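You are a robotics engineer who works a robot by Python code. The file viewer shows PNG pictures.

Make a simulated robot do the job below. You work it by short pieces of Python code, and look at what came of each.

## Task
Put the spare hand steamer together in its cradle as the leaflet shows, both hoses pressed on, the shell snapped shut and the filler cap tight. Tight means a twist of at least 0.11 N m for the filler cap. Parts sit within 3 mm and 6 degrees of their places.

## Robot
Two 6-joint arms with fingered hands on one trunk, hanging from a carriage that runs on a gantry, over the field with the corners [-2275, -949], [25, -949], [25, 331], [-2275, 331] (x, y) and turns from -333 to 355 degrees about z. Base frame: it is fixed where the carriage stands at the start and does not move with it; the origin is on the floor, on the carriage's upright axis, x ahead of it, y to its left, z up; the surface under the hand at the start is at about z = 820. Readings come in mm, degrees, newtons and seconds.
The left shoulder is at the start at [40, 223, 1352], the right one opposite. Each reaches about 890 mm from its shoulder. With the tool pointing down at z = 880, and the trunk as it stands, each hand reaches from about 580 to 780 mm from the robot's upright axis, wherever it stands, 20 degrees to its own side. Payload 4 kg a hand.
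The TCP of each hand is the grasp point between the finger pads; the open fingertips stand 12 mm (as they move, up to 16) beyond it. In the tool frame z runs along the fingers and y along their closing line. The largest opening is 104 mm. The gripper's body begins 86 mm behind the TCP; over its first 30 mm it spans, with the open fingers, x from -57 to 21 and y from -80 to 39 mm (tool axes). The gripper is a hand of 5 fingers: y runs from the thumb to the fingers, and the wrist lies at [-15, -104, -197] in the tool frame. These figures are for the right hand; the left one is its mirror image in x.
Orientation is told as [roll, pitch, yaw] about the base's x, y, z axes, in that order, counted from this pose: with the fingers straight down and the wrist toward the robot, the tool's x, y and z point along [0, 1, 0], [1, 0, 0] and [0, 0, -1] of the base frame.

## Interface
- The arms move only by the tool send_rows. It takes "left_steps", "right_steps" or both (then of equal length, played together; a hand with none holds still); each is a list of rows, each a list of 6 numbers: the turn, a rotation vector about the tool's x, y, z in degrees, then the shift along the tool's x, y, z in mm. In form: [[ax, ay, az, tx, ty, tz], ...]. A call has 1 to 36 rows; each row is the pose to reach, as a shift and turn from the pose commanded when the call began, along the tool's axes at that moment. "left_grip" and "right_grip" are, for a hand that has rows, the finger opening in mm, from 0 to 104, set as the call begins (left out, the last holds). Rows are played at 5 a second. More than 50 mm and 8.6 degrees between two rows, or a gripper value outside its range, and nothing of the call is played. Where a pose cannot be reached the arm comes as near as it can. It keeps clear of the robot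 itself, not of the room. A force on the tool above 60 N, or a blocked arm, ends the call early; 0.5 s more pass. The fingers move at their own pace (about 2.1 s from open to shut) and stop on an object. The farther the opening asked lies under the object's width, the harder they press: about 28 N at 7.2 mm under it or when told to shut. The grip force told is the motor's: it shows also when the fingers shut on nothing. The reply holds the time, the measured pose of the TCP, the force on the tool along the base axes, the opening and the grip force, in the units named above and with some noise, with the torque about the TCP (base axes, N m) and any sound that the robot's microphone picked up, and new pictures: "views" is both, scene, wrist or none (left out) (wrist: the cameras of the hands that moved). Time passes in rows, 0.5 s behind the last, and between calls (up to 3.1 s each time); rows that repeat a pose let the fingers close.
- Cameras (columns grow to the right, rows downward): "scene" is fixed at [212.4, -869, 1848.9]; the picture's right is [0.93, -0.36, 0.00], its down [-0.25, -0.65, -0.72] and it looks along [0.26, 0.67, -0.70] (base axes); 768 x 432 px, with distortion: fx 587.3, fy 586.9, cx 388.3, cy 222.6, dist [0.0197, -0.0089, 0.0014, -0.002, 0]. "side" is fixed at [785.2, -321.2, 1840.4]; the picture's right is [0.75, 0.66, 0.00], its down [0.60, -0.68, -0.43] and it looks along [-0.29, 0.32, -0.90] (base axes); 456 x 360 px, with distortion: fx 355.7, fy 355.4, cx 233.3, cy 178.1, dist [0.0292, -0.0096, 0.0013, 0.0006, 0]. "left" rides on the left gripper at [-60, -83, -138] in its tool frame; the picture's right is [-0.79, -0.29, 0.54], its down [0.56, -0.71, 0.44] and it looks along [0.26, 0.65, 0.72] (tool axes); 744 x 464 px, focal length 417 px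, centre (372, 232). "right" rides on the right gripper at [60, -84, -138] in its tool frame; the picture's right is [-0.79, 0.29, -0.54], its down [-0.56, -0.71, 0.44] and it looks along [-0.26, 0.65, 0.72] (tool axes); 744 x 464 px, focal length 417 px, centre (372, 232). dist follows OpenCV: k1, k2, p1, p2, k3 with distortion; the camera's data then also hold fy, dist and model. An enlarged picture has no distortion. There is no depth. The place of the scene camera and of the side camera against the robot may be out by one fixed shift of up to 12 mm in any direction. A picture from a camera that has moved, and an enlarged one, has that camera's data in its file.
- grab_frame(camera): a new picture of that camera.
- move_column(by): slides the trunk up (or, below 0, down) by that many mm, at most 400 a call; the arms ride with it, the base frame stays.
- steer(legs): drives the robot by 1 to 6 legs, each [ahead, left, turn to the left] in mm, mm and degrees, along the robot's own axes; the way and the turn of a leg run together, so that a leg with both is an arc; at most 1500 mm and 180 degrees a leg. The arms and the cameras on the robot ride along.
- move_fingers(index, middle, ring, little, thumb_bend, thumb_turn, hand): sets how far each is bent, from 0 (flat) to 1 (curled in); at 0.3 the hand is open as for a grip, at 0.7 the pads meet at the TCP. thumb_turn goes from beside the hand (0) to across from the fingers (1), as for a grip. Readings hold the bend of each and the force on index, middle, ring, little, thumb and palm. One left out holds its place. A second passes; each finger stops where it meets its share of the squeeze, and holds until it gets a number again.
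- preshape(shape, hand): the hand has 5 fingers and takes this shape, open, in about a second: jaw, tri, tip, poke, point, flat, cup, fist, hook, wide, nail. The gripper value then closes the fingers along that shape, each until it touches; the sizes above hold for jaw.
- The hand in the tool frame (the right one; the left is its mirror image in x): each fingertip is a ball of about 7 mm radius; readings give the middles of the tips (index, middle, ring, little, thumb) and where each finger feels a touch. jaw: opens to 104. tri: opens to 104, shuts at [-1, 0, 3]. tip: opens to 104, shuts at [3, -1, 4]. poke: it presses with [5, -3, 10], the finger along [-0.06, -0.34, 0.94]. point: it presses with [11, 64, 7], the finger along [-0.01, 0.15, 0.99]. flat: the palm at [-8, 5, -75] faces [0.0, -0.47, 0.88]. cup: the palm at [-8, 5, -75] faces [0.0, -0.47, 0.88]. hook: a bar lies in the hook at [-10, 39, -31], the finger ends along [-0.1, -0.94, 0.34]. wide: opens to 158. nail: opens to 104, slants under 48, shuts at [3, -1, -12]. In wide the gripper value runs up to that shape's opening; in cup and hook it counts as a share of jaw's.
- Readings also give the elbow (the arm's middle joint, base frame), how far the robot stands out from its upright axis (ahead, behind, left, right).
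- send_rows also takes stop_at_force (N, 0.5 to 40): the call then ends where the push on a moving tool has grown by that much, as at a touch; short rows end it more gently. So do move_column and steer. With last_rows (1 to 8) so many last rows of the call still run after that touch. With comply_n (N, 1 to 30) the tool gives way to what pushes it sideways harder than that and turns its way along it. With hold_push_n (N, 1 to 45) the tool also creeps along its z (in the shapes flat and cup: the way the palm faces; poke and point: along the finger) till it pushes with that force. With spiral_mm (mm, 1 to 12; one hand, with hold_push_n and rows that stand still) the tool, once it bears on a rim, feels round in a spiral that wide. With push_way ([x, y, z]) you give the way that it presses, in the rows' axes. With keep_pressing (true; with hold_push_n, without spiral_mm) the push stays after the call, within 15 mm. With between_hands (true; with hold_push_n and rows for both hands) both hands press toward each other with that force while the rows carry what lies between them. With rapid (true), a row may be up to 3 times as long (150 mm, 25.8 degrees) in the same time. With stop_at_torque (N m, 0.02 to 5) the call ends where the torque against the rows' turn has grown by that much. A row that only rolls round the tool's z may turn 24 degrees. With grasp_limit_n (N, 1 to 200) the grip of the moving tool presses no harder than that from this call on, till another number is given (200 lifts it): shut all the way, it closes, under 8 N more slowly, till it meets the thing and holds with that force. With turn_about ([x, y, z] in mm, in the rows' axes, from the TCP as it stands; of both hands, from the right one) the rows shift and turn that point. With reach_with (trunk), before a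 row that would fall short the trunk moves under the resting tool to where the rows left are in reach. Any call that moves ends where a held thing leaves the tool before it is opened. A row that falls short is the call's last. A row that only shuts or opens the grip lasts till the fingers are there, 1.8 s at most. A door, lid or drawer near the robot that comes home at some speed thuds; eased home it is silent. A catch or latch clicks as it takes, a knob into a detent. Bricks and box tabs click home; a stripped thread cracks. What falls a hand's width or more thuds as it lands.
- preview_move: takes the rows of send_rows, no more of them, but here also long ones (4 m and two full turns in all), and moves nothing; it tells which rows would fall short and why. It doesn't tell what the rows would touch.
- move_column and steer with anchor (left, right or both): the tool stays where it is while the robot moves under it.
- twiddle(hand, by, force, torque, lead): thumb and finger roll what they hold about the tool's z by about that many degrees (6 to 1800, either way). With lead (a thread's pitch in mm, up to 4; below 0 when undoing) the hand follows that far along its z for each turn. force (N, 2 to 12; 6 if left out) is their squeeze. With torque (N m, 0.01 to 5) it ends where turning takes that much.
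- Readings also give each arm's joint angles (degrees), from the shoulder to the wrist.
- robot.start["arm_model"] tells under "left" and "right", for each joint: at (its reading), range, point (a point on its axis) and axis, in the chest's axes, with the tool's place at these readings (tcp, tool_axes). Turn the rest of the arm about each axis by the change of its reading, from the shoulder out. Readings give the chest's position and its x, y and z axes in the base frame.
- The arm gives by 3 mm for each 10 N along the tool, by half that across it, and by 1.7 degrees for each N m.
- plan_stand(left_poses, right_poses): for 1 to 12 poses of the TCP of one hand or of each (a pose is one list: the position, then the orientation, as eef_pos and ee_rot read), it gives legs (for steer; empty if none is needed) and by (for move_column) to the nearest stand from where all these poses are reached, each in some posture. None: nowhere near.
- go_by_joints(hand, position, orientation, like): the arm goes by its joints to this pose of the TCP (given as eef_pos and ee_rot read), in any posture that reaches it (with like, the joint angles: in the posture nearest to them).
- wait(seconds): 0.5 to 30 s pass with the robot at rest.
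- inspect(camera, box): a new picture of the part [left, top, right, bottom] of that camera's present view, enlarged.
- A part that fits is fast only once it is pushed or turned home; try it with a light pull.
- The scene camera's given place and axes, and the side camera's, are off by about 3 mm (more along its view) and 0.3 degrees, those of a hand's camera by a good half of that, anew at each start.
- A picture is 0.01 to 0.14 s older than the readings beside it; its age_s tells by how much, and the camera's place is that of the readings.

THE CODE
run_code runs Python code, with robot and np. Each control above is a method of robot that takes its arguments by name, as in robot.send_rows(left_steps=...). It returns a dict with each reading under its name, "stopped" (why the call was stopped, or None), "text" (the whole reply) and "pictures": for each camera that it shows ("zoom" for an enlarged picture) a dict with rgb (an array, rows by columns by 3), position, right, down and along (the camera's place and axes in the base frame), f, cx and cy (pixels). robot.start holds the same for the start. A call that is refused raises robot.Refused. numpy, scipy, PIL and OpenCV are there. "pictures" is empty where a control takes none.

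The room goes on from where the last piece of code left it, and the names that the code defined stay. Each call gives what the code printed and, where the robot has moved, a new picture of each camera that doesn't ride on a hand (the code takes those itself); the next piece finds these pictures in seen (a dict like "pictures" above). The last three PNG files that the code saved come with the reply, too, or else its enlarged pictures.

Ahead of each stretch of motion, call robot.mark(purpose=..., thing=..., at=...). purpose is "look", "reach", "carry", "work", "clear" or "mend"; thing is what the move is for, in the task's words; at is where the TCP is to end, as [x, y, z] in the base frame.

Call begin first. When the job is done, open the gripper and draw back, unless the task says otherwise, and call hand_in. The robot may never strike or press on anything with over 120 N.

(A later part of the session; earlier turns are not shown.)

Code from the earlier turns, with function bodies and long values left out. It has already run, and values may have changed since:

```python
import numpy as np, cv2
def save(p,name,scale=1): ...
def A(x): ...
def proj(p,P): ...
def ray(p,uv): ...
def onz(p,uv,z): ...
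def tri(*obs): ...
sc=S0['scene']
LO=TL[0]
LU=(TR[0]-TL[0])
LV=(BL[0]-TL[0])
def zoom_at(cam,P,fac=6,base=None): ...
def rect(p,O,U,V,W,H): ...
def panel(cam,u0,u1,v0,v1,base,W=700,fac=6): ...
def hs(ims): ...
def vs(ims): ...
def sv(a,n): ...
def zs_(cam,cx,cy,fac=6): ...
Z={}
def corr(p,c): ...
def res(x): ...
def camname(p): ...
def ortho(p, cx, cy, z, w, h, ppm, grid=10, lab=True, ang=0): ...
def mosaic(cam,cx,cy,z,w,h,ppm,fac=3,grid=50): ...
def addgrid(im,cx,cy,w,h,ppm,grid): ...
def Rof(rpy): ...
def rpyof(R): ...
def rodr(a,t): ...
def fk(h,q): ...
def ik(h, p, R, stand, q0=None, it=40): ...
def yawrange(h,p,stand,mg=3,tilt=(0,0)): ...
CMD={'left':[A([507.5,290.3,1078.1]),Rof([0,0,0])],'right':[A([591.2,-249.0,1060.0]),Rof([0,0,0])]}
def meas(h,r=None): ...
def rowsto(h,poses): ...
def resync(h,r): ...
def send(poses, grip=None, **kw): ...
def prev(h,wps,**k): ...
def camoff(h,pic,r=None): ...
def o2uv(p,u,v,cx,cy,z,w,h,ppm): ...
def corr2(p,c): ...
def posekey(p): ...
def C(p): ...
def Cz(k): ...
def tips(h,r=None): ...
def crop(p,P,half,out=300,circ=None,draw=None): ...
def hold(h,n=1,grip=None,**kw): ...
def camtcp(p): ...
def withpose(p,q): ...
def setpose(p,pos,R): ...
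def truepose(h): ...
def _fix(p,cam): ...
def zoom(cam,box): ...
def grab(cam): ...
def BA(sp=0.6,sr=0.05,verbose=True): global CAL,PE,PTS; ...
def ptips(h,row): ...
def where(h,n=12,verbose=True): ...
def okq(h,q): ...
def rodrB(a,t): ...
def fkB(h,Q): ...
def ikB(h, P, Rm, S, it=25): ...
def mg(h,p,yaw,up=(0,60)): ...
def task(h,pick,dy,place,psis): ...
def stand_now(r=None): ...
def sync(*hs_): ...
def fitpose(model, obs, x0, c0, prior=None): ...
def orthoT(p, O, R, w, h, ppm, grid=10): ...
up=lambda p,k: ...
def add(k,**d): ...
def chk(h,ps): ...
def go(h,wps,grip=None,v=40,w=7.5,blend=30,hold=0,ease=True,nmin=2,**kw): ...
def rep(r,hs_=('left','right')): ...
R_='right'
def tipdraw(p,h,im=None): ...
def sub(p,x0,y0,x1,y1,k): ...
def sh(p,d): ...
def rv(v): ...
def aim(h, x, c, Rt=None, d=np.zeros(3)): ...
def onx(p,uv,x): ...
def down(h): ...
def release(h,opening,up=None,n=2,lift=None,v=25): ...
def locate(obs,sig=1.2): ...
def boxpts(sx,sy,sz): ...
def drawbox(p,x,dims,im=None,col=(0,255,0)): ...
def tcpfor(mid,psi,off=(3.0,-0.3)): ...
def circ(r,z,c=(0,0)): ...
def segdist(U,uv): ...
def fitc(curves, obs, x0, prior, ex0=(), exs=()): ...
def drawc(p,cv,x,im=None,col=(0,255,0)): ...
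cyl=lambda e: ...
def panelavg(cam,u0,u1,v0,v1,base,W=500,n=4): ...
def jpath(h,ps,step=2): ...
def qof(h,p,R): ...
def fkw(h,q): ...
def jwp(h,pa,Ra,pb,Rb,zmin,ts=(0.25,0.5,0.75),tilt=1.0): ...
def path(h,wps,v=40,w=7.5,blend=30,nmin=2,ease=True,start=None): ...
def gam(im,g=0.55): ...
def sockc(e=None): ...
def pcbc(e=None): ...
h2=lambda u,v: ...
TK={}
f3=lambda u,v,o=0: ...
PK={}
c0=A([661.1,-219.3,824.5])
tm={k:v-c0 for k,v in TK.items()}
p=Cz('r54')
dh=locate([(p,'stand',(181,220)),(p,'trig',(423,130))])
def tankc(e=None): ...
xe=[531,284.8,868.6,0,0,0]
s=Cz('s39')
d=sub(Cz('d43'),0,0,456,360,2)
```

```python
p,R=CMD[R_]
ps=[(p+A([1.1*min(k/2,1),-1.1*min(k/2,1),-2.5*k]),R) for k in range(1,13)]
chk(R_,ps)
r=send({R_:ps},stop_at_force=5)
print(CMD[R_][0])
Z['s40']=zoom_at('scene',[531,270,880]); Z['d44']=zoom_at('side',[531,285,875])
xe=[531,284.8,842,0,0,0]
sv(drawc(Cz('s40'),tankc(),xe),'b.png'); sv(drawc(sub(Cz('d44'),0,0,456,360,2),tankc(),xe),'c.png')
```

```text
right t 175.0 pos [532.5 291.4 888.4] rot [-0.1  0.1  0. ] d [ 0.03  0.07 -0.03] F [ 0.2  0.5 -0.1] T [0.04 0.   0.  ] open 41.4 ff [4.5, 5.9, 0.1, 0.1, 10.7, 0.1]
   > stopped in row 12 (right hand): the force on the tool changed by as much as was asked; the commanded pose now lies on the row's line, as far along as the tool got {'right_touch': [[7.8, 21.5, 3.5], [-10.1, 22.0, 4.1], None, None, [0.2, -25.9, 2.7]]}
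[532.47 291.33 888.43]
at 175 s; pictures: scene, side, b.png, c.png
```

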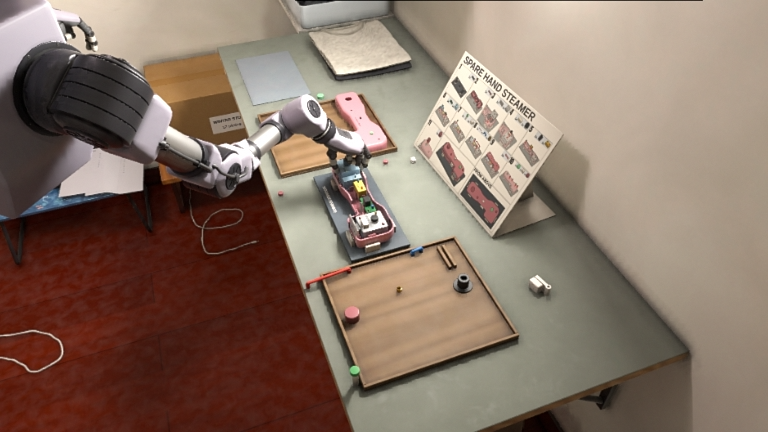

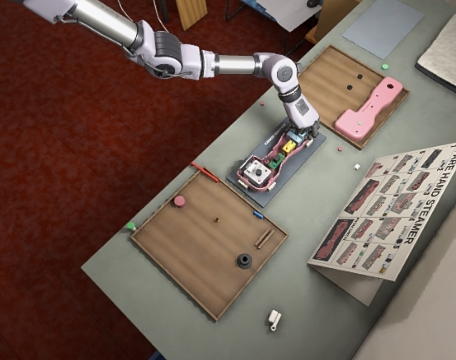

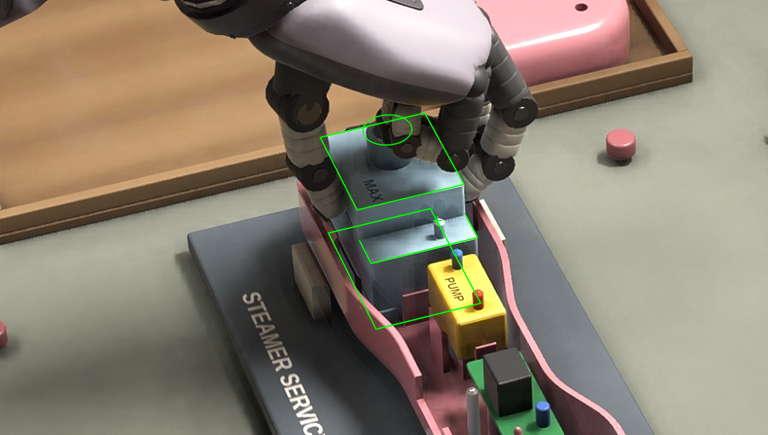

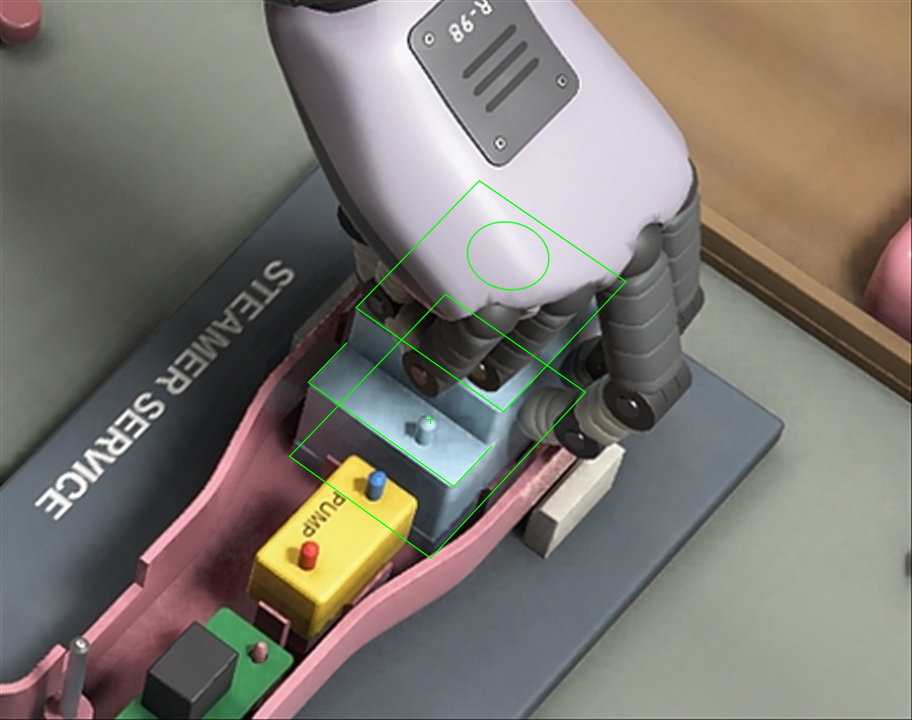

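```python
robot.mark(purpose='work',thing='tank',at=[532.3,291,887.5])
r=hold(R_,5,hold_push_n=11,push_way=down(R_))
Z['r56']=grab('right')
Z['f_s']=zoom_at('scene',[361,-276,850]); Z['f_d']=zoom_at('side',[361,-276,850])
sv(hs([Z['f_s']['rgb'],Z['f_d']['rgb']]),'a.png')
print(LO,LU,LV)
Z['lf1']=zoom('right',[520,0,744,140])
sv(Z['r56']['rgb'],'b.png')
```

```text
right t 176.2 pos [532.6 291.5 886.7] rot [ 0.1  0.2 -0.1] d [-0.16 -0.2   2.49] F [-1.1 -1.3  8.3] T [-0.02  0.09  0.  ] open 41.8 ff [7.0, 7.7, 0.0, 0.0, 16.7, 0.0]
   >  {'right_mean force': [-2.52, -1.09, 8.93], 'right_touch': [[8.2, 21.1, 2.7], [-9.9, 21.5, 3.2], None, None, [-0.9, -27.1, 2.9]]}
[ 912.33  407.86 1083.93] [  35.68 -420.2     5.59] [-145.19  -10.74 -263.23]
at 176 s; pictures: scene, side, a.png, b.png
```

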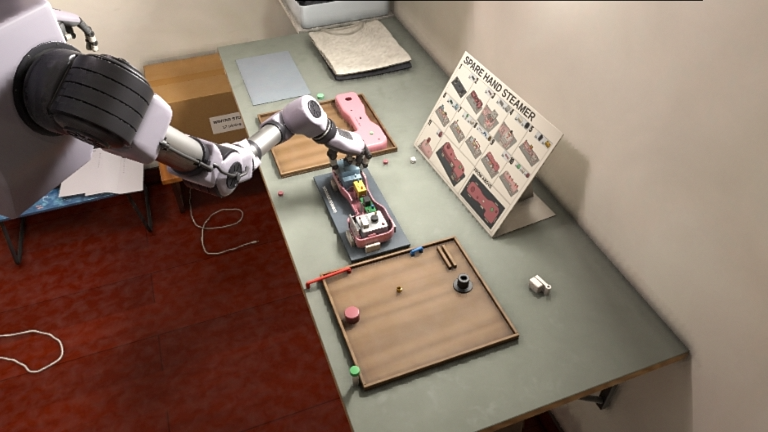

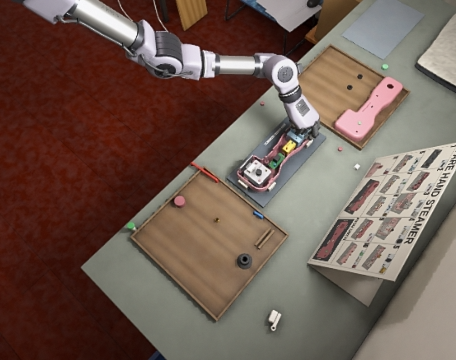

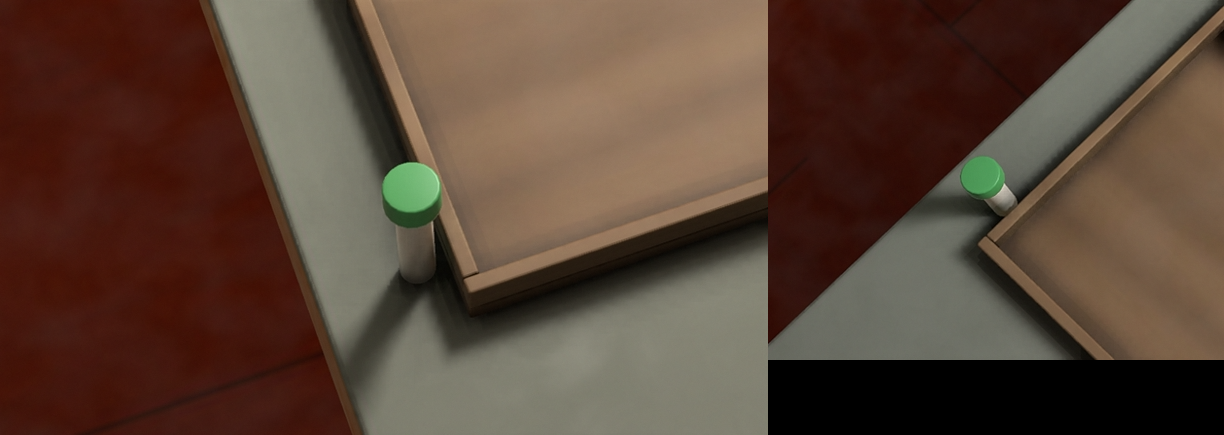

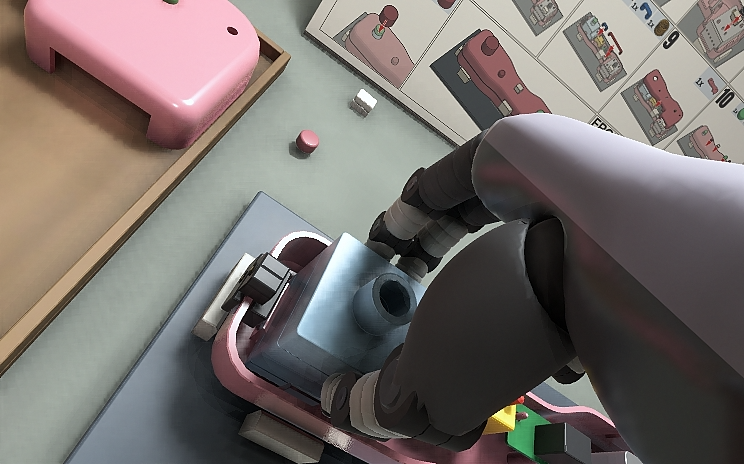

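```python
Z['lf8']=zoom('right',[540,0,664,100]); Z['lf9']=zoom('right',[620,40,744,150]); Z['lf11']=zoom('right',[320,0,460,100])
sv(Z['lf8']['rgb'],'a.png'); sv(hs([Z['lf9']['rgb'],Z['lf11']['rgb']]),'b.png')
s,d=Cz('f_s'),Cz('f_d')
print(tri((s,(411.5,186)),(d,(982-768,175))))
print([onz(s,uv,867.7) for uv in[(383,187),(440,185)]], onz(s,(417,271),819), [onz(s,uv,825) for uv in[(399,260),(435,260)]], onx(s,(413,228),351))
im=panelavg('scene',0.0,0.42,0.36,0.68,sc,W=1200)
sv(im,'c.png')
```

```text
(array([ 361.17, -275.86,  867.8 ]), [0.2, 0.2])
[array([ 352.46, -272.69,  867.7 ]), array([ 369.61, -278.47,  867.7 ])] [ 360.22 -276.84  819.  ] [array([ 355.12, -274.39,  825.  ]), array([ 366.09, -278.58,  825.  ])] [ 351.   -312.55  905.6 ]
at 176 s; pictures: a.png, b.png, c.png
```

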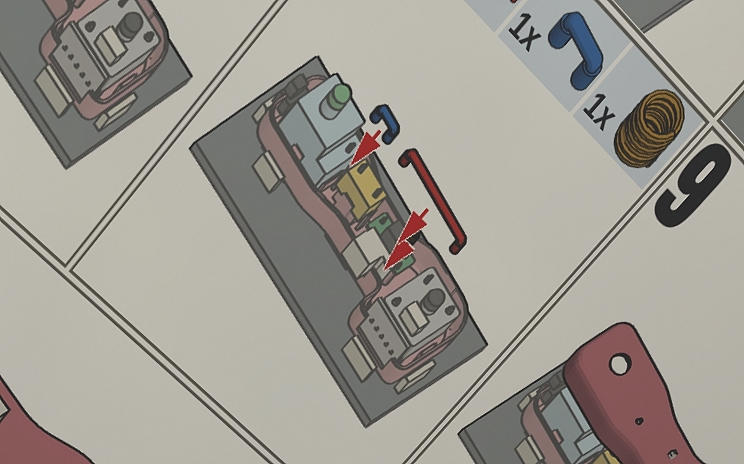

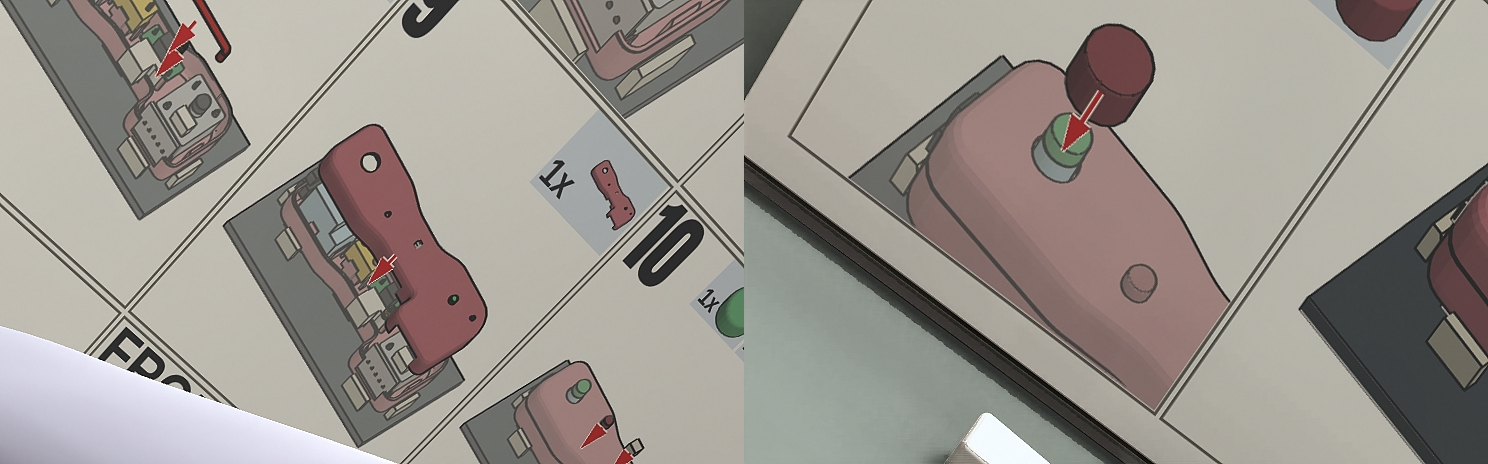

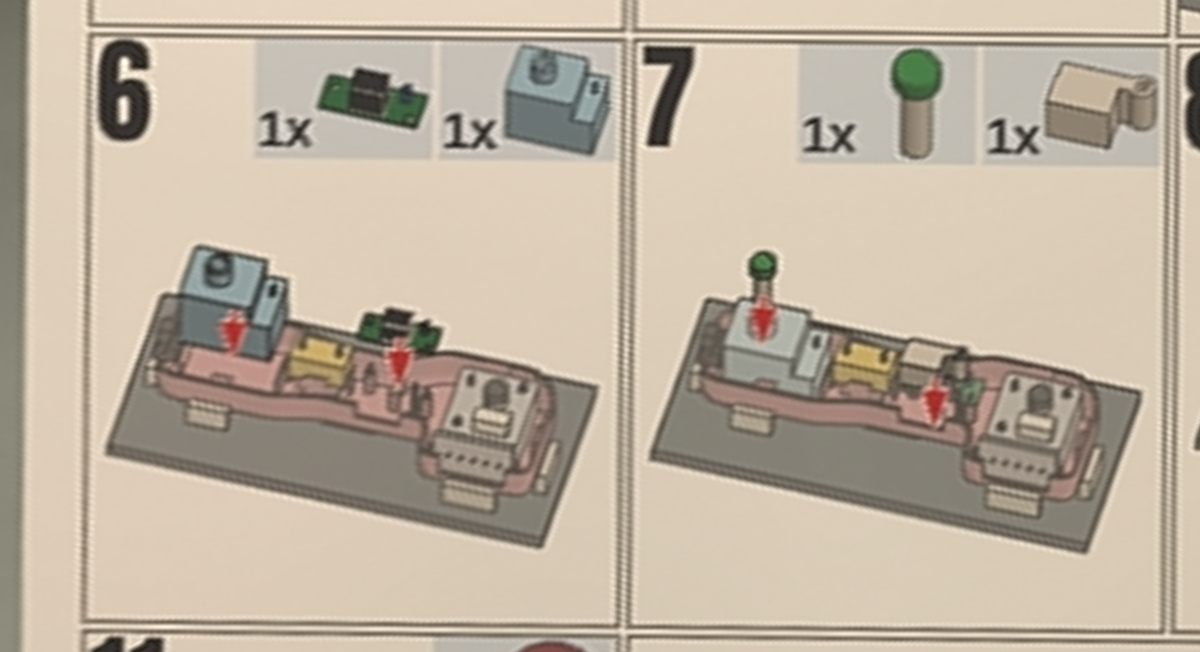

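```python
S0=stand_now(); print(S0)
def mS(h,p,yaw,S,ups=(0,60),rp=(0,0)):
    S=np.atleast_2d(A(S))
    return np.min([ikB(h,np.tile(A(p)+A([0,0,u]),(len(S),1)),np.tile(Rof([rp[0],rp[1],yaw]),(len(S),1,1)),S)[1] for u in ups],0)
SS=A([[S0[0],S0[1],S0[2],z] for z in(1350,1420,1470,1520)])
for yaw in range(-120,61,15): print(yaw,np.round(mS(R_,(361,-276,865),yaw,SS)),np.round(mS(R_,(531,296,920),yaw,SS)),np.round(mS(R_,(828,-195,838),yaw,SS)),np.round(mS(R_,(510,160,880),yaw,SS)))
```

```text
[-95.2, 18.3, 46.4019227142681, 1423.4]
-120 [-20. -20. -20.   0.] [-20. -20. -20. -20.] [-20. -20. -20. -20.] [-20. -20. -20. -20.]
-105 [-20. -20.   3.  13.] [-20. -20. -20. -20.] [-20. -20. -20. -20.] [-20. -20. -20. -20.]
-90 [-20. -20.  16.  22.] [-20. -20. -20. -20.] [-20. -20. -20. -20.] [-20.   2. -20. -20.]
-75 [-20.   2.  18.  25.] [-20. -20. -20. -20.] [-20. -20. -20. -20.] [-20.   8.  -9. -20.]
-60 [-20. -20.  13.  21.] [-13. -21. -20. -20.] [-20. -20. -20. -20.] [  5.  14.  10. -20.]
-45 [-20. -20.   8.  16.] [ 11. -22. -20. -20.] [-20. -20. -20. -20.] [12. 14. 15. -0.]
-30 [-20. -20.   2.  12.] [ 11.   7. -20. -20.] [-20. -20. -20. -20.] [13. 13. 14. 13.]
-15 [-20. -20. -20.   8.] [ 12.  12.   4. -20.] [-20. -20. -20. -20.] [15. 15. 16. 17.]
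0 [-20. -20. -20.   5.] [11. 11. 13. -8.] [-20. -20. -20. -20.] [20. 20. 20. 21.]
15 [-20. -20. -20.  -0.] [13. 13. 14.  5.] [-20. -20. -20. -20.] [26. 25. 25. 25.]
30 [-20. -20. -20. -20.] [17. 17. 17. 12.] [-20. -20. -20. -20.] [30. 29. 28. 27.]
45 [-20. -20. -20. -20.] [21. 22. 22. 16.] [-20. -20. -20. -20.] [35. 33. 32. 28.]
60 [-20. -20. -29. -27.] [25. 25. 25. 16.] [-20. -20. -20. -20.] [36. 37. 35. 32.]
at 176 s; pictures: none, as the robot has not moved
```

```python
SS=A([[S0[0],S0[1],S0[2],z] for z in(1470,1480,1490,1500)])
for yaw in (-75,-60,-45): print(yaw,np.round(mS(R_,(361,-276,865),yaw,SS,(0,50))))
for yaw in (0,15,30,45): print(yaw,np.round(mS(R_,(531,296,920),yaw,SS,(0,60))))
S1=[S0[0],S0[1],S0[2],1488]
q=None
for t in np.linspace(0,1,11):
    P=A([532,291,960])*(1-t)+A([361,-276,905])*t; P[0]+=70*np.sin(np.pi*t); yw=-55*t
    q,e,m=ik(R_,P,Rof([0,0,yw]),S1,q); print(np.round(P),round(yw),np.round(q),round(e,1),round(m))
```

```text
-75 [19. 21. 22. 24.]
-60 [15. 16. 18. 19.]
-45 [10. 11. 13. 15.]
0 [13. 12.  9.  4.]
15 [14. 14. 14. 14.]
30 [17. 18. 18. 18.]
45 [22. 22. 22. 22.]
[532. 291. 960.] 0 [ 31.  -7.  49. -40. -59.  64.] 0.1 16
[537. 234. 954.] -6 [ 24.  -4.  59. -37. -63.  64.] 0.1 19
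[539. 178. 949.] -11 [ 18.  -1.  67. -34. -67.  66.] 0.1 22
[537. 121. 944.] -17 [ 12.   3.  74. -31. -70.  69.] 0.1 26
[530.  64. 938.] -22 [  6.   7.  80. -28. -73.  74.] 0.0 30
[516.   8. 932.] -28 [ -1.  12.  86. -25. -76.  79.] 0.0 35
[496. -49. 927.] -33 [ -9.  16.  92. -21. -78.  87.] 0.0 37
[ 469. -106.  922.] -39 [-18.  21.  97. -18. -79.  95.] 0.0 36
[ 436. -163.  916.] -44 [-28.  25. 101. -14. -79. 105.] 0.0 36
[ 400. -219.  910.] -50 [-38.  29. 104. -12. -77. 116.] 0.0 28
[ 361. -276.  905.] -55 [-49.  33. 105. -10. -73. 128.] 0.1 17
at 176 s; pictures: none, as the robot has not moved
```

```python
robot.mark(purpose='clear',thing='tank',at=[532.5,291.4,953])
r=release(R_,58,n=3)
r=robot.move_column(by=65); rep(r,[R_]); sync(R_)
Z['r57']=grab('right')
FH=A([361.1,-276.0,0]); pf=tcpfor(FH,-58,(-1.3,-0.4))
robot.mark(purpose='reach',thing='filter',at=[pf[0],pf[1],868.5])
r=go(R_,[((530,40,950),(0,0,-22)),((pf[0]+10,pf[1]+15,925),(0,0,-56)),((pf[0],pf[1],892),(0,0,-58))],grip=38,blend=[120,20])
Z['r58']=grab('right'); Z['s41']=zoom_at('scene',[361,-276,870]); Z['s42']=zoom_at('scene',[531,260,880]); Z['d45']=zoom_at('side',[531,270,885])
sv(Z['r58']['rgb'],'a.png'); sv(hs([Z['s41']['rgb'],Z['s42']['rgb']]),'b.png'); sv(up(Z['d45'],2),'c.png')
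```

```text
right t 177.4 pos [532.  290.7 886.4] rot [ 0.   0.1 -0.1] d [-0.76 -1.   -1.3 ] F [-2.3 -0.1  2. ] T [-0.01 -0.05 -0.03] open 52.5 ff [0.1, 2.6, 0.1, 0.0, 0.0, 0.1]
   >  {'right_mean force': [0.07, 0.09, 1.28], 'right_touch': [None, [-6.4, 30.5, 10.0], None, None, None]}
right t 178.8 pos [532.7 289.8 950.8] rot [-0.1  0.1 -0.1] d [-0.06 -1.9  63.1 ] F [ 0.2 -0.8 -0.4] T [ 0.   -0.02 -0.02] open 58.1 ff [0.1, 0.1, 0.0, 0.0, 0.0, 0.0]
where right [533.02 290.17 950.84] [ 0.01  0.05 -0.27] was [532.76 291.7  887.7 ] read [532.7 289.8 950.8] rms 0.27 tips [[9.1, 35.9, 2.7], [-10.0, 35.9, 3.6], [0.2, -37.0, 2.6]]
right t 182.9 pos [ 363.6 -274.5  891.9] rot [  0.    0.  -57.9] d [ 1.19  1.15 -0.1 ] F [ 0.   1.1 -0.5] T [0.02 0.   0.  ] open 37.4 ff [0.0, 0.0, 0.0, 0.0, 0.0, 0.1]
at 183 s; pictures: scene, side, a.png, b.png, c.png
```

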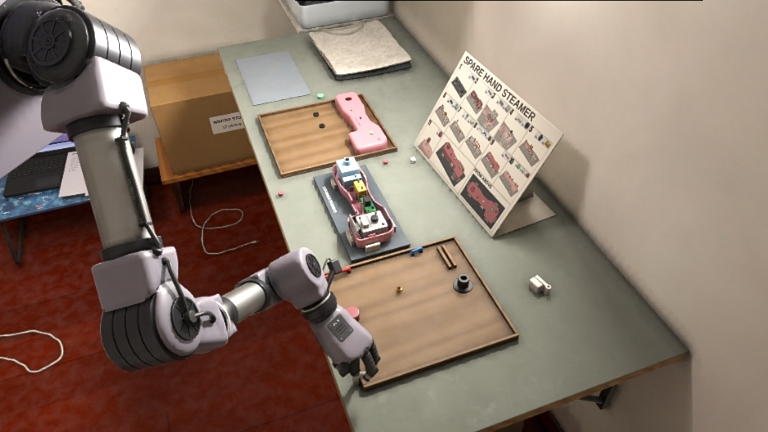

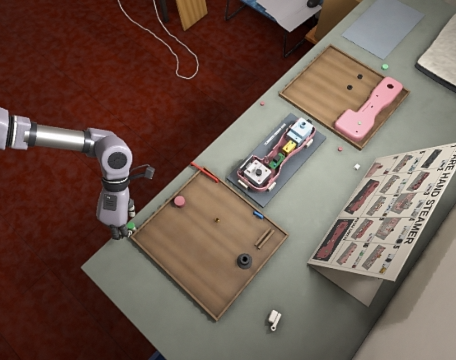

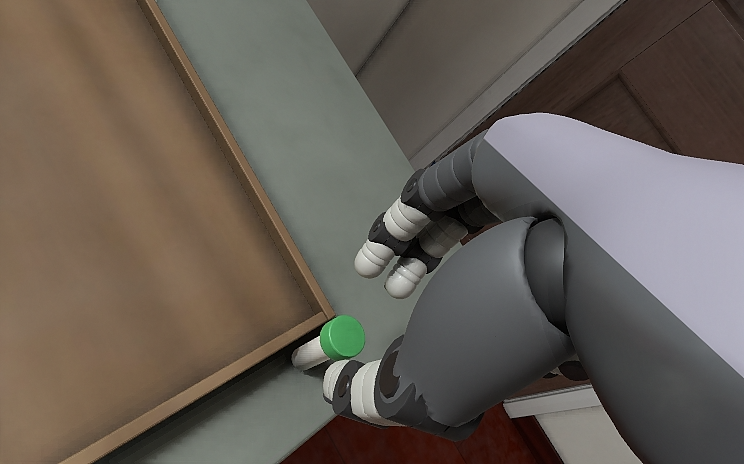

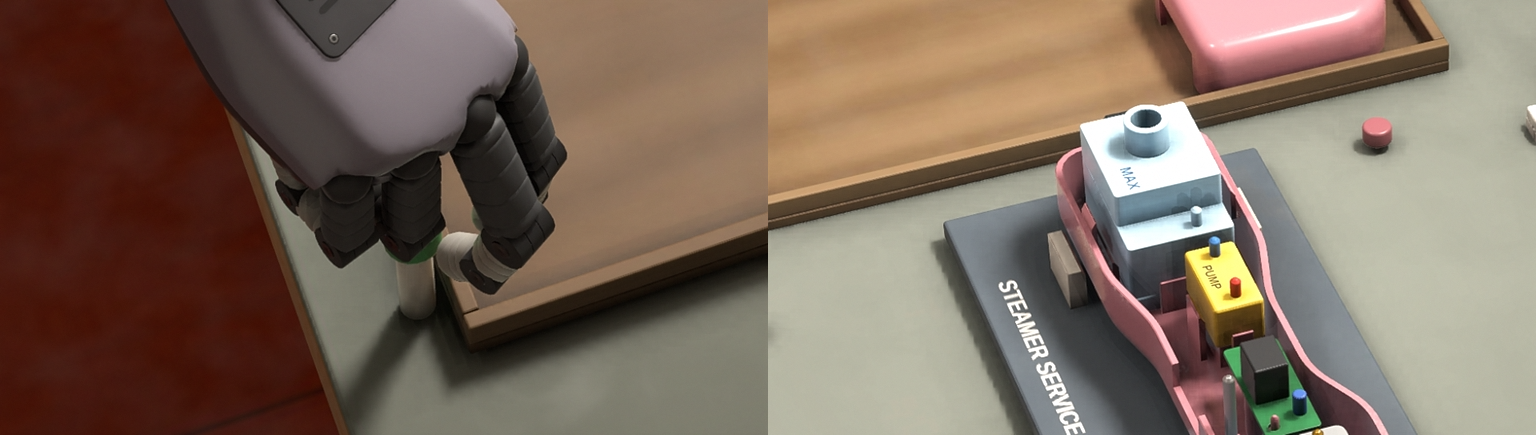

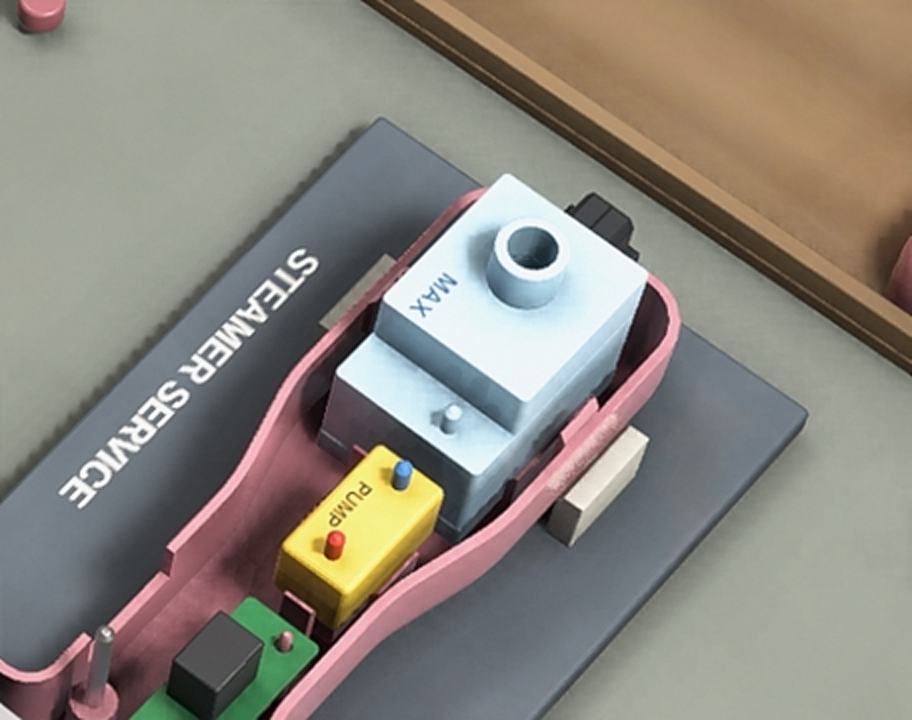

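```python
Z['r59']=zoom_at('right',[361,-276,860],5)
p=Cz('r59')
fm=lambda e=None: dict(t=circ(9,0),b=circ(9,-12),s=circ(5.8,-48.8),c=A([0,0,0.]))
sv(drawc(p,fm(),[361.1,-276,867.8,0,0,0]),'a.png')
s,d=Cz('s42'),Cz('d45')
NK,e=tri((s,(1146-768,118)),(d,h2(532,248))); print(NK,e)
TN,e=tri((s,(1196-768,209)),(d,h2(452,412))); print(TN,e)
nk=lambda: dict(o=circ(10.6,0),i=circ(6.8,0))
sv(hs([drawc(sub(s,330,80,430,180,6),nk(),[*NK,0,0,0]),drawc(sub(d,215,75,315,175,6),nk(),[*NK,0,0,0])]),'b.png')
```

```text
[531.95 294.77 911.12] [0.0, 0.0]
[540.57 255.45 888.05] [0.2, 0.2]
at 183 s; pictures: a.png, b.png
```

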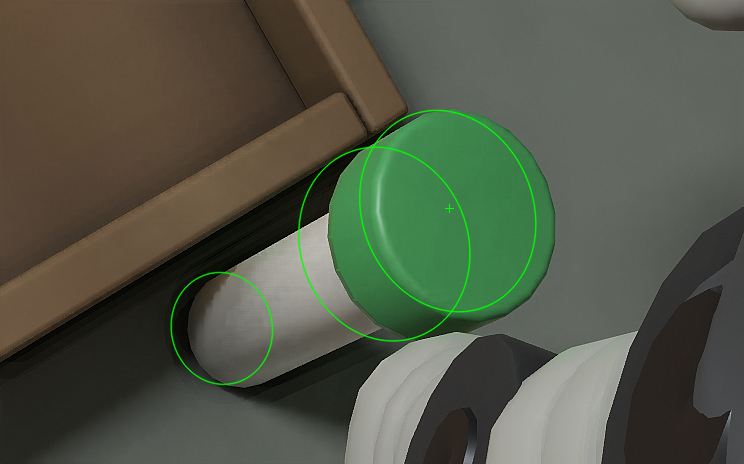

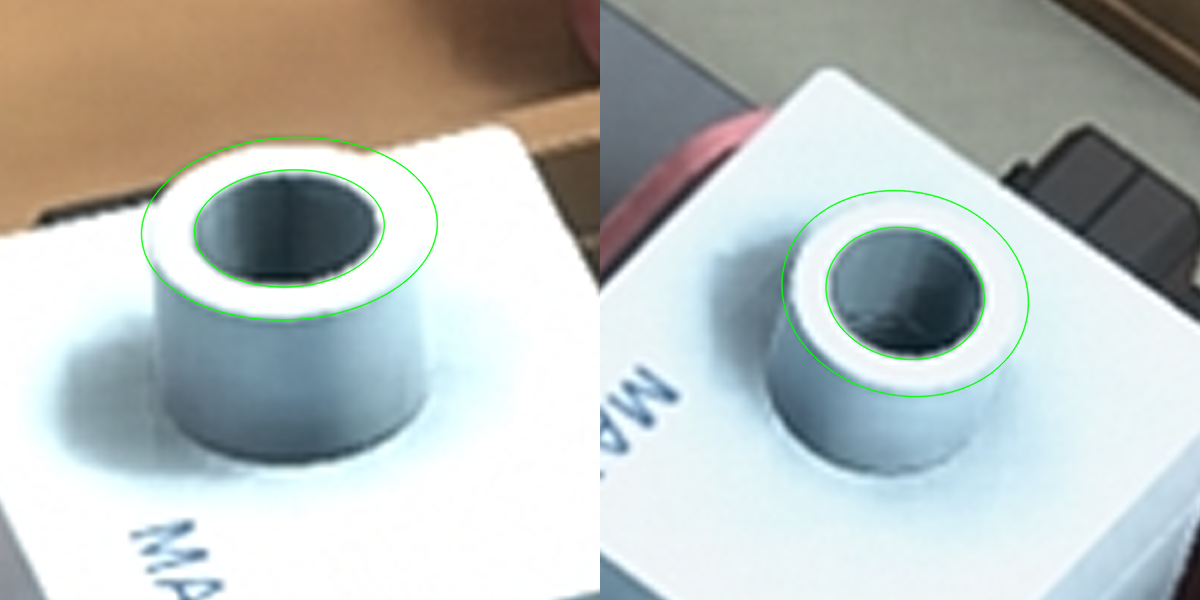

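```python
dh=locate([(p,(361.1,-276,867.8),(466,215))])
q=pf-A([dh[0],dh[1],0]); print(q)
r=go(R_,[((q[0],q[1],880),None),((q[0],q[1],869),None)],v=12,blend=5)
r=hold(R_,1,grip=6,grasp_limit_n=10)
Z['r60']=zoom_at('right',[361,-276,855],4); Z['d46']=zoom_at('side',[361,-276,850]); Z['s43']=zoom_at('scene',[361,-276,850])
sv(drawc(Cz('r60'),fm(),[361.1,-276,867.8,0,0,0]),'a.png'); sv(hs([Z['s43']['rgb'],Z['d46']['rgb']]),'b.png')
```

```text
hand off [ 1.19  0.74 -0.56] res [-0.1, -0.0]
[ 361.23 -276.39    0.  ]
right t 184.0 pos [ 360.  -274.5  869.8] rot [  0.    0.  -57.9] d [-1.23  1.89  0.8 ] F [-0.1  0.  -0.8] T [-0.02 -0.01 -0.05] open 37.4 ff [0.0, 0.0, 0.0, 0.1, 0.1, 0.1]
right t 185.5 pos [ 360.1 -275.   870.1] rot [  0.   -0.1 -57.9] d [-1.13  1.39  1.1 ] F [-0.6  0.2  0. ] T [-0.03  0.   -0.02] open 13.0 ff [2.6, 3.4, 0.0, 0.0, 5.7, 0.0]
   >  {'right_mean force': [0.1, -0.14, 0.02], 'right_touch': [[4.2, 10.4, 4.4], [-6.5, 8.1, 3.8], None, None, [-0.4, -7.4, 3.8]]}
at 186 s; pictures: scene, side, a.png, b.png
```

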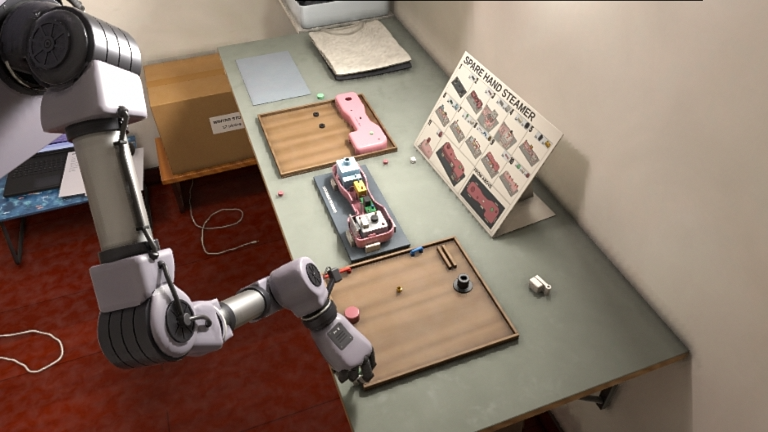

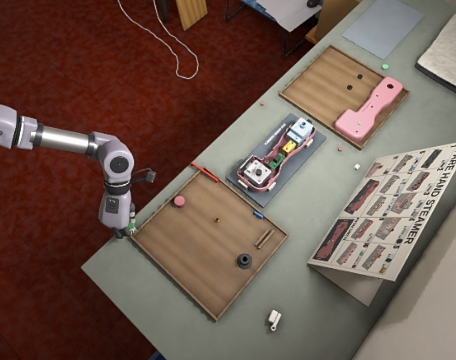

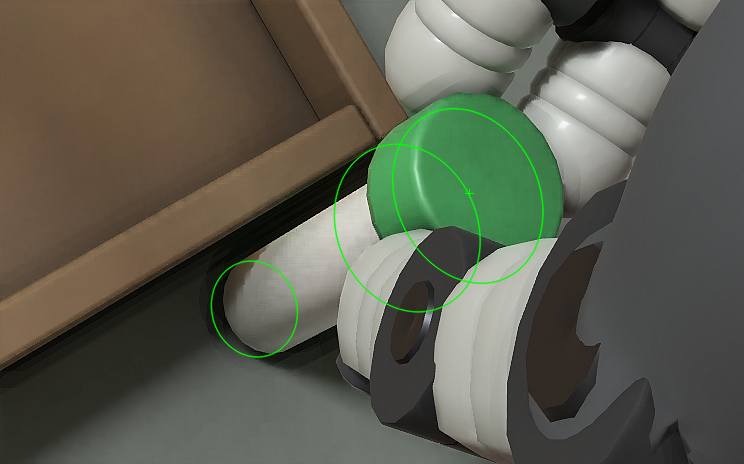

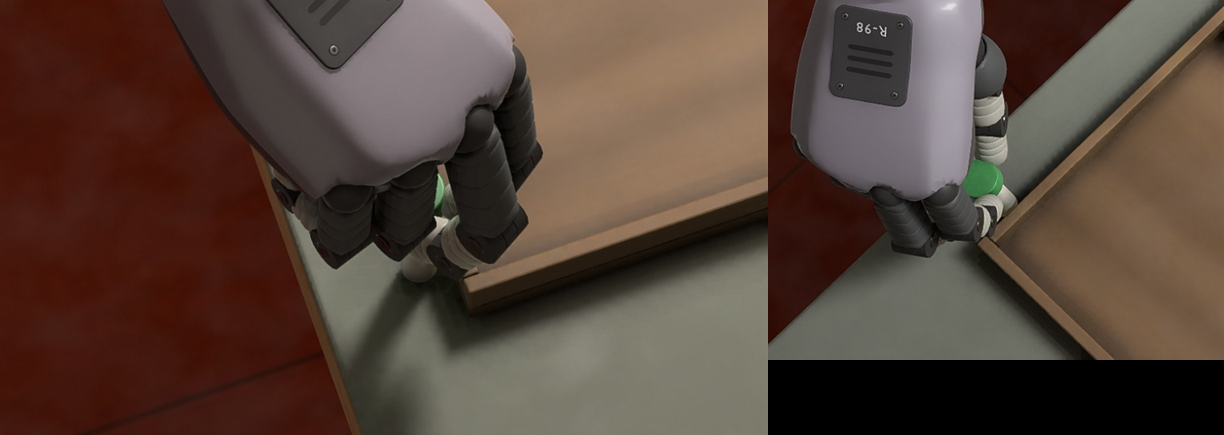

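```python
pn=tcpfor([NK[0],NK[1],0],18,(-0.8,1.4))
robot.mark(purpose='carry',thing='filter',at=[pn[0],pn[1],921])
p0=CMD[R_][0]
r=go(R_,[((p0[0],p0[1],925),None),((525,20,982),(0,0,-15)),((pn[0],pn[1],982),(0,0,18)),((pn[0],pn[1],966.5),None)],blend=[25,120,8])
Z['r61']=zoom_at('right',[532,295,935],3.5); Z['d47']=zoom_at('side',[532,295,925]); Z['s44']=zoom_at('scene',[532,295,925])
fm=lambda e=None: dict(t=circ(9,0),b=circ(9,-10),s=circ(5.9,-48.8),n=circ(6.6,-53.5),c=A([0,0,0.]))
xe=[NK[0],NK[1],NK[2]+53.5,0,0,0]
sv(drawc(Cz('r61'),fm(),xe),'a.png'); sv(hs([drawc(sub(Cz('s44'),300,120,470,290,4),fm(),xe),drawc(sub(Cz('d47'),150,90,320,260,4),fm(),xe)]),'b.png')
```

```text
right t 189.8 pos [531.8 294.4 967.5] rot [ 0.  -0.1 18.2] d [ 1.43 -0.7   1.  ] F [ 0.2  0.1 -0.5] T [ 0.    0.01 -0.01] open 13.0 ff [3.5, 4.1, 0.0, 0.0, 6.8, 0.1]
   >  {'right_touch': [[4.2, 8.9, 3.4], [-6.4, 7.7, 3.8], None, None, [0.0, -7.3, 2.7]]}
at 190 s; pictures: scene, side, a.png, b.png
```

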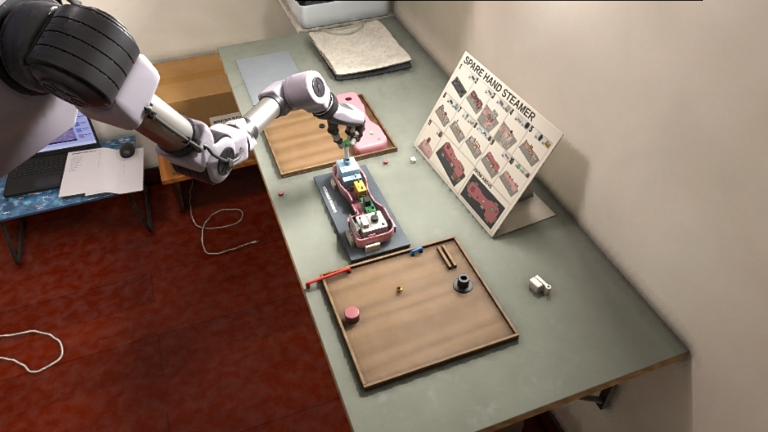

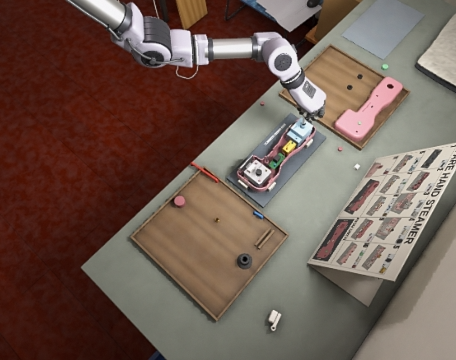

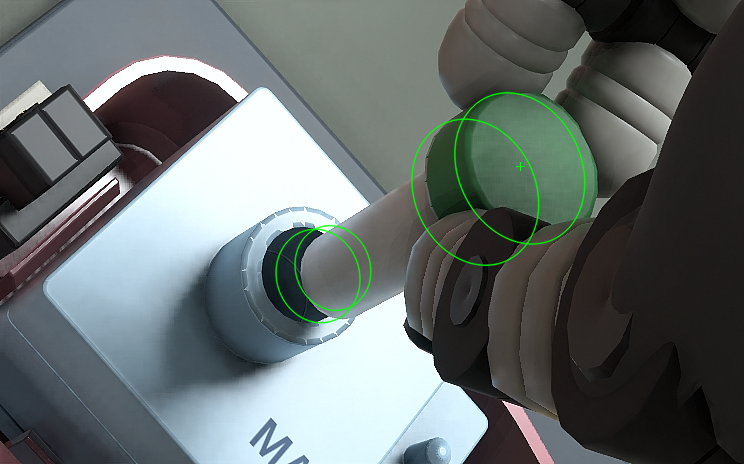

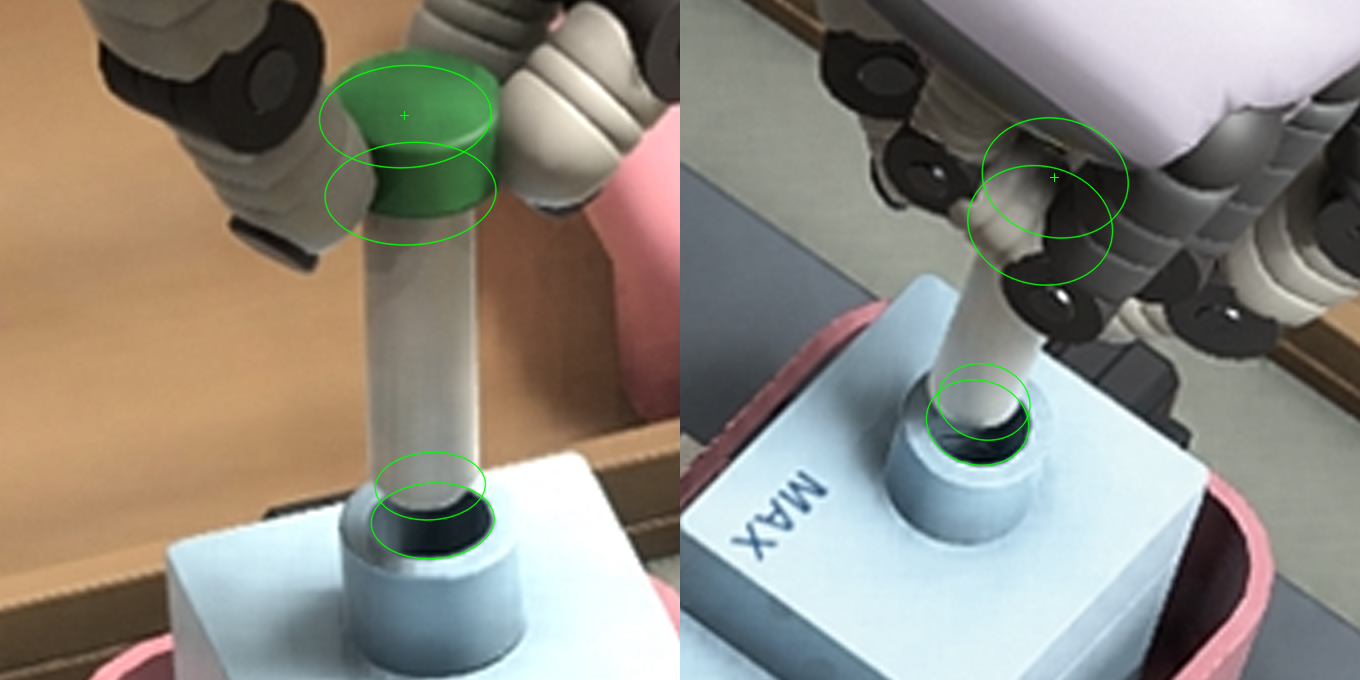

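```python
p,R=CMD[R_]
ps=[]
for k in range(1,17):
    z=3.0*k; a=min(k/1.5,1)-max(0,(z-14)/30)*1.8
    ps.append((p+A([0.7*a,0.1*a,-z]),R))
chk(R_,ps)
r=send({R_:ps},stop_at_force=3)
print(CMD[R_][0])
Z['d48']=zoom_at('side',[532,295,925]); Z['s45']=zoom_at('scene',[532,295,925])
xe=[NK[0],NK[1],NK[2]+10,0,0,0]
fm2=lambda e=None: dict(t=circ(9,0),b=circ(9,-10))
Z['r62']=zoom_at('right',[532,295,915],3.5); sv(drawc(Cz('r62'),fm2(),xe),'a.png')
sv(hs([drawc(sub(Cz('s45'),300,150,470,320,4),fm2(),xe),drawc(sub(Cz('d48'),150,110,320,280,4),fm2(),xe)]),'b.png')
```

```text
right t 193.5 pos [530.8 295.  919.4] rot [ 0.1 -0.1 18.1] d [1.16 0.   0.9 ] F [0.  0.6 1.8] T [ 0.02 -0.01  0.  ] open 10.5 ff [3.6, 3.4, 0.0, 0.0, 5.9, 0.0]
   >  {'right_touch': [[3.5, 9.4, 3.9], [-7.4, 6.5, 4.3], None, None, [1.6, -8.1, 2.6]]}
[529.64 295.   918.5 ]
at 194 s; pictures: scene, side, a.png, b.png
```

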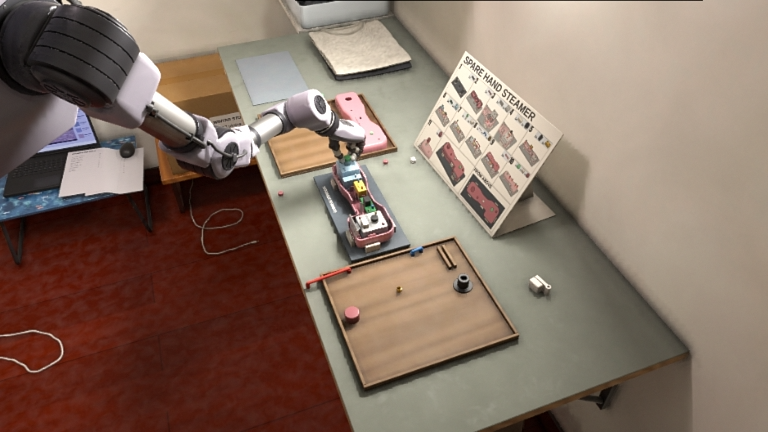

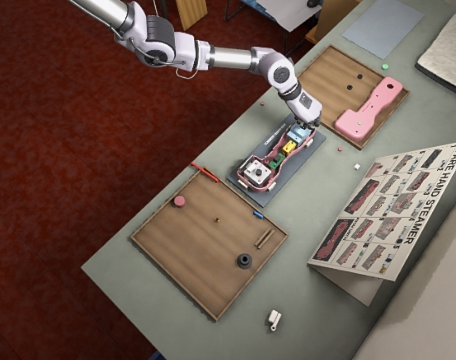

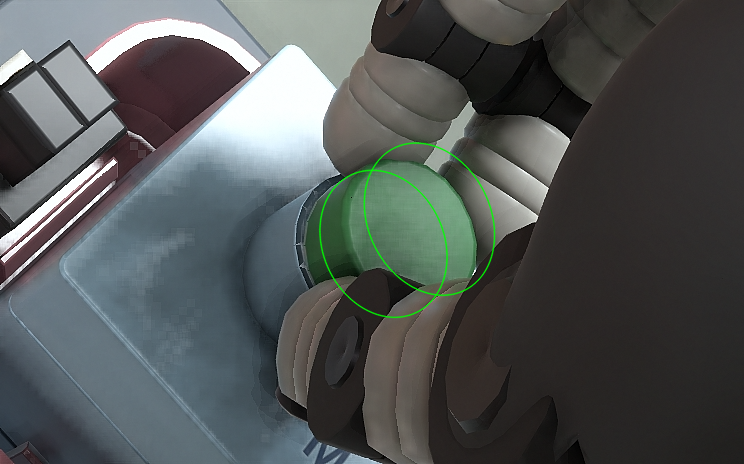

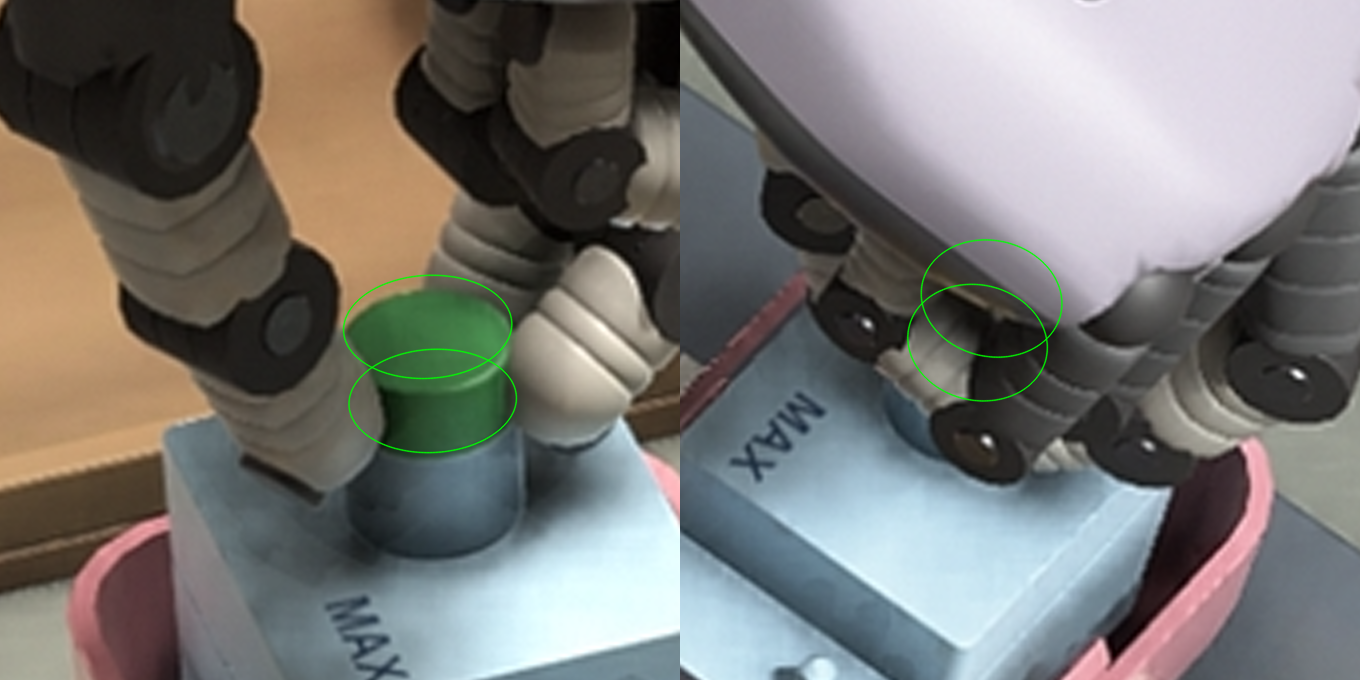

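```python
robot.mark(purpose='work',thing='filter',at=[530.3,295,918.5])
r=hold(R_,4,grip=0,grasp_limit_n=14,hold_push_n=8,push_way=down(R_))
Z['t_s']=zoom_at('scene',[825,-195,835]); Z['t_d']=zoom_at('side',[825,-195,835])
sv(hs([up(sub(Z['t_s'],300,140,470,300,1),4),up(sub(Z['t_d'],150,100,320,260,1),4)]),'a.png')
Z['n_s']=zoom_at('scene',[516,150,870]); Z['n_d']=zoom_at('side',[516,150,870])
sv(hs([up(sub(Z['n_s'],270,90,490,330,1),3),up(sub(Z['n_d'],120,60,340,300,1),3)]),'b.png')
sv(panelavg('scene',0.2,0.6,0.44,0.66,sc,W=1400),'c.png')
```

```text
right t 195.0 pos [531.3 296.6 918.1] rot [ 0.1 -0.3 18.1] d [-0.11 -0.18  2.37] F [-0.7 -1.2  7.9] T [ 0.02  0.01 -0.03] open 11.8 ff [7.4, 7.9, 0.0, 0.1, 14.1, 0.0]
   >  {'right_mean force': [-1.6, -0.62, 8.1], 'right_touch': [[4.1, 9.6, 4.0], [-6.5, 6.8, 3.8], None, None, [-0.7, -7.8, 3.2]]}
at 195 s; pictures: scene, side, a.png, b.png, c.png
```

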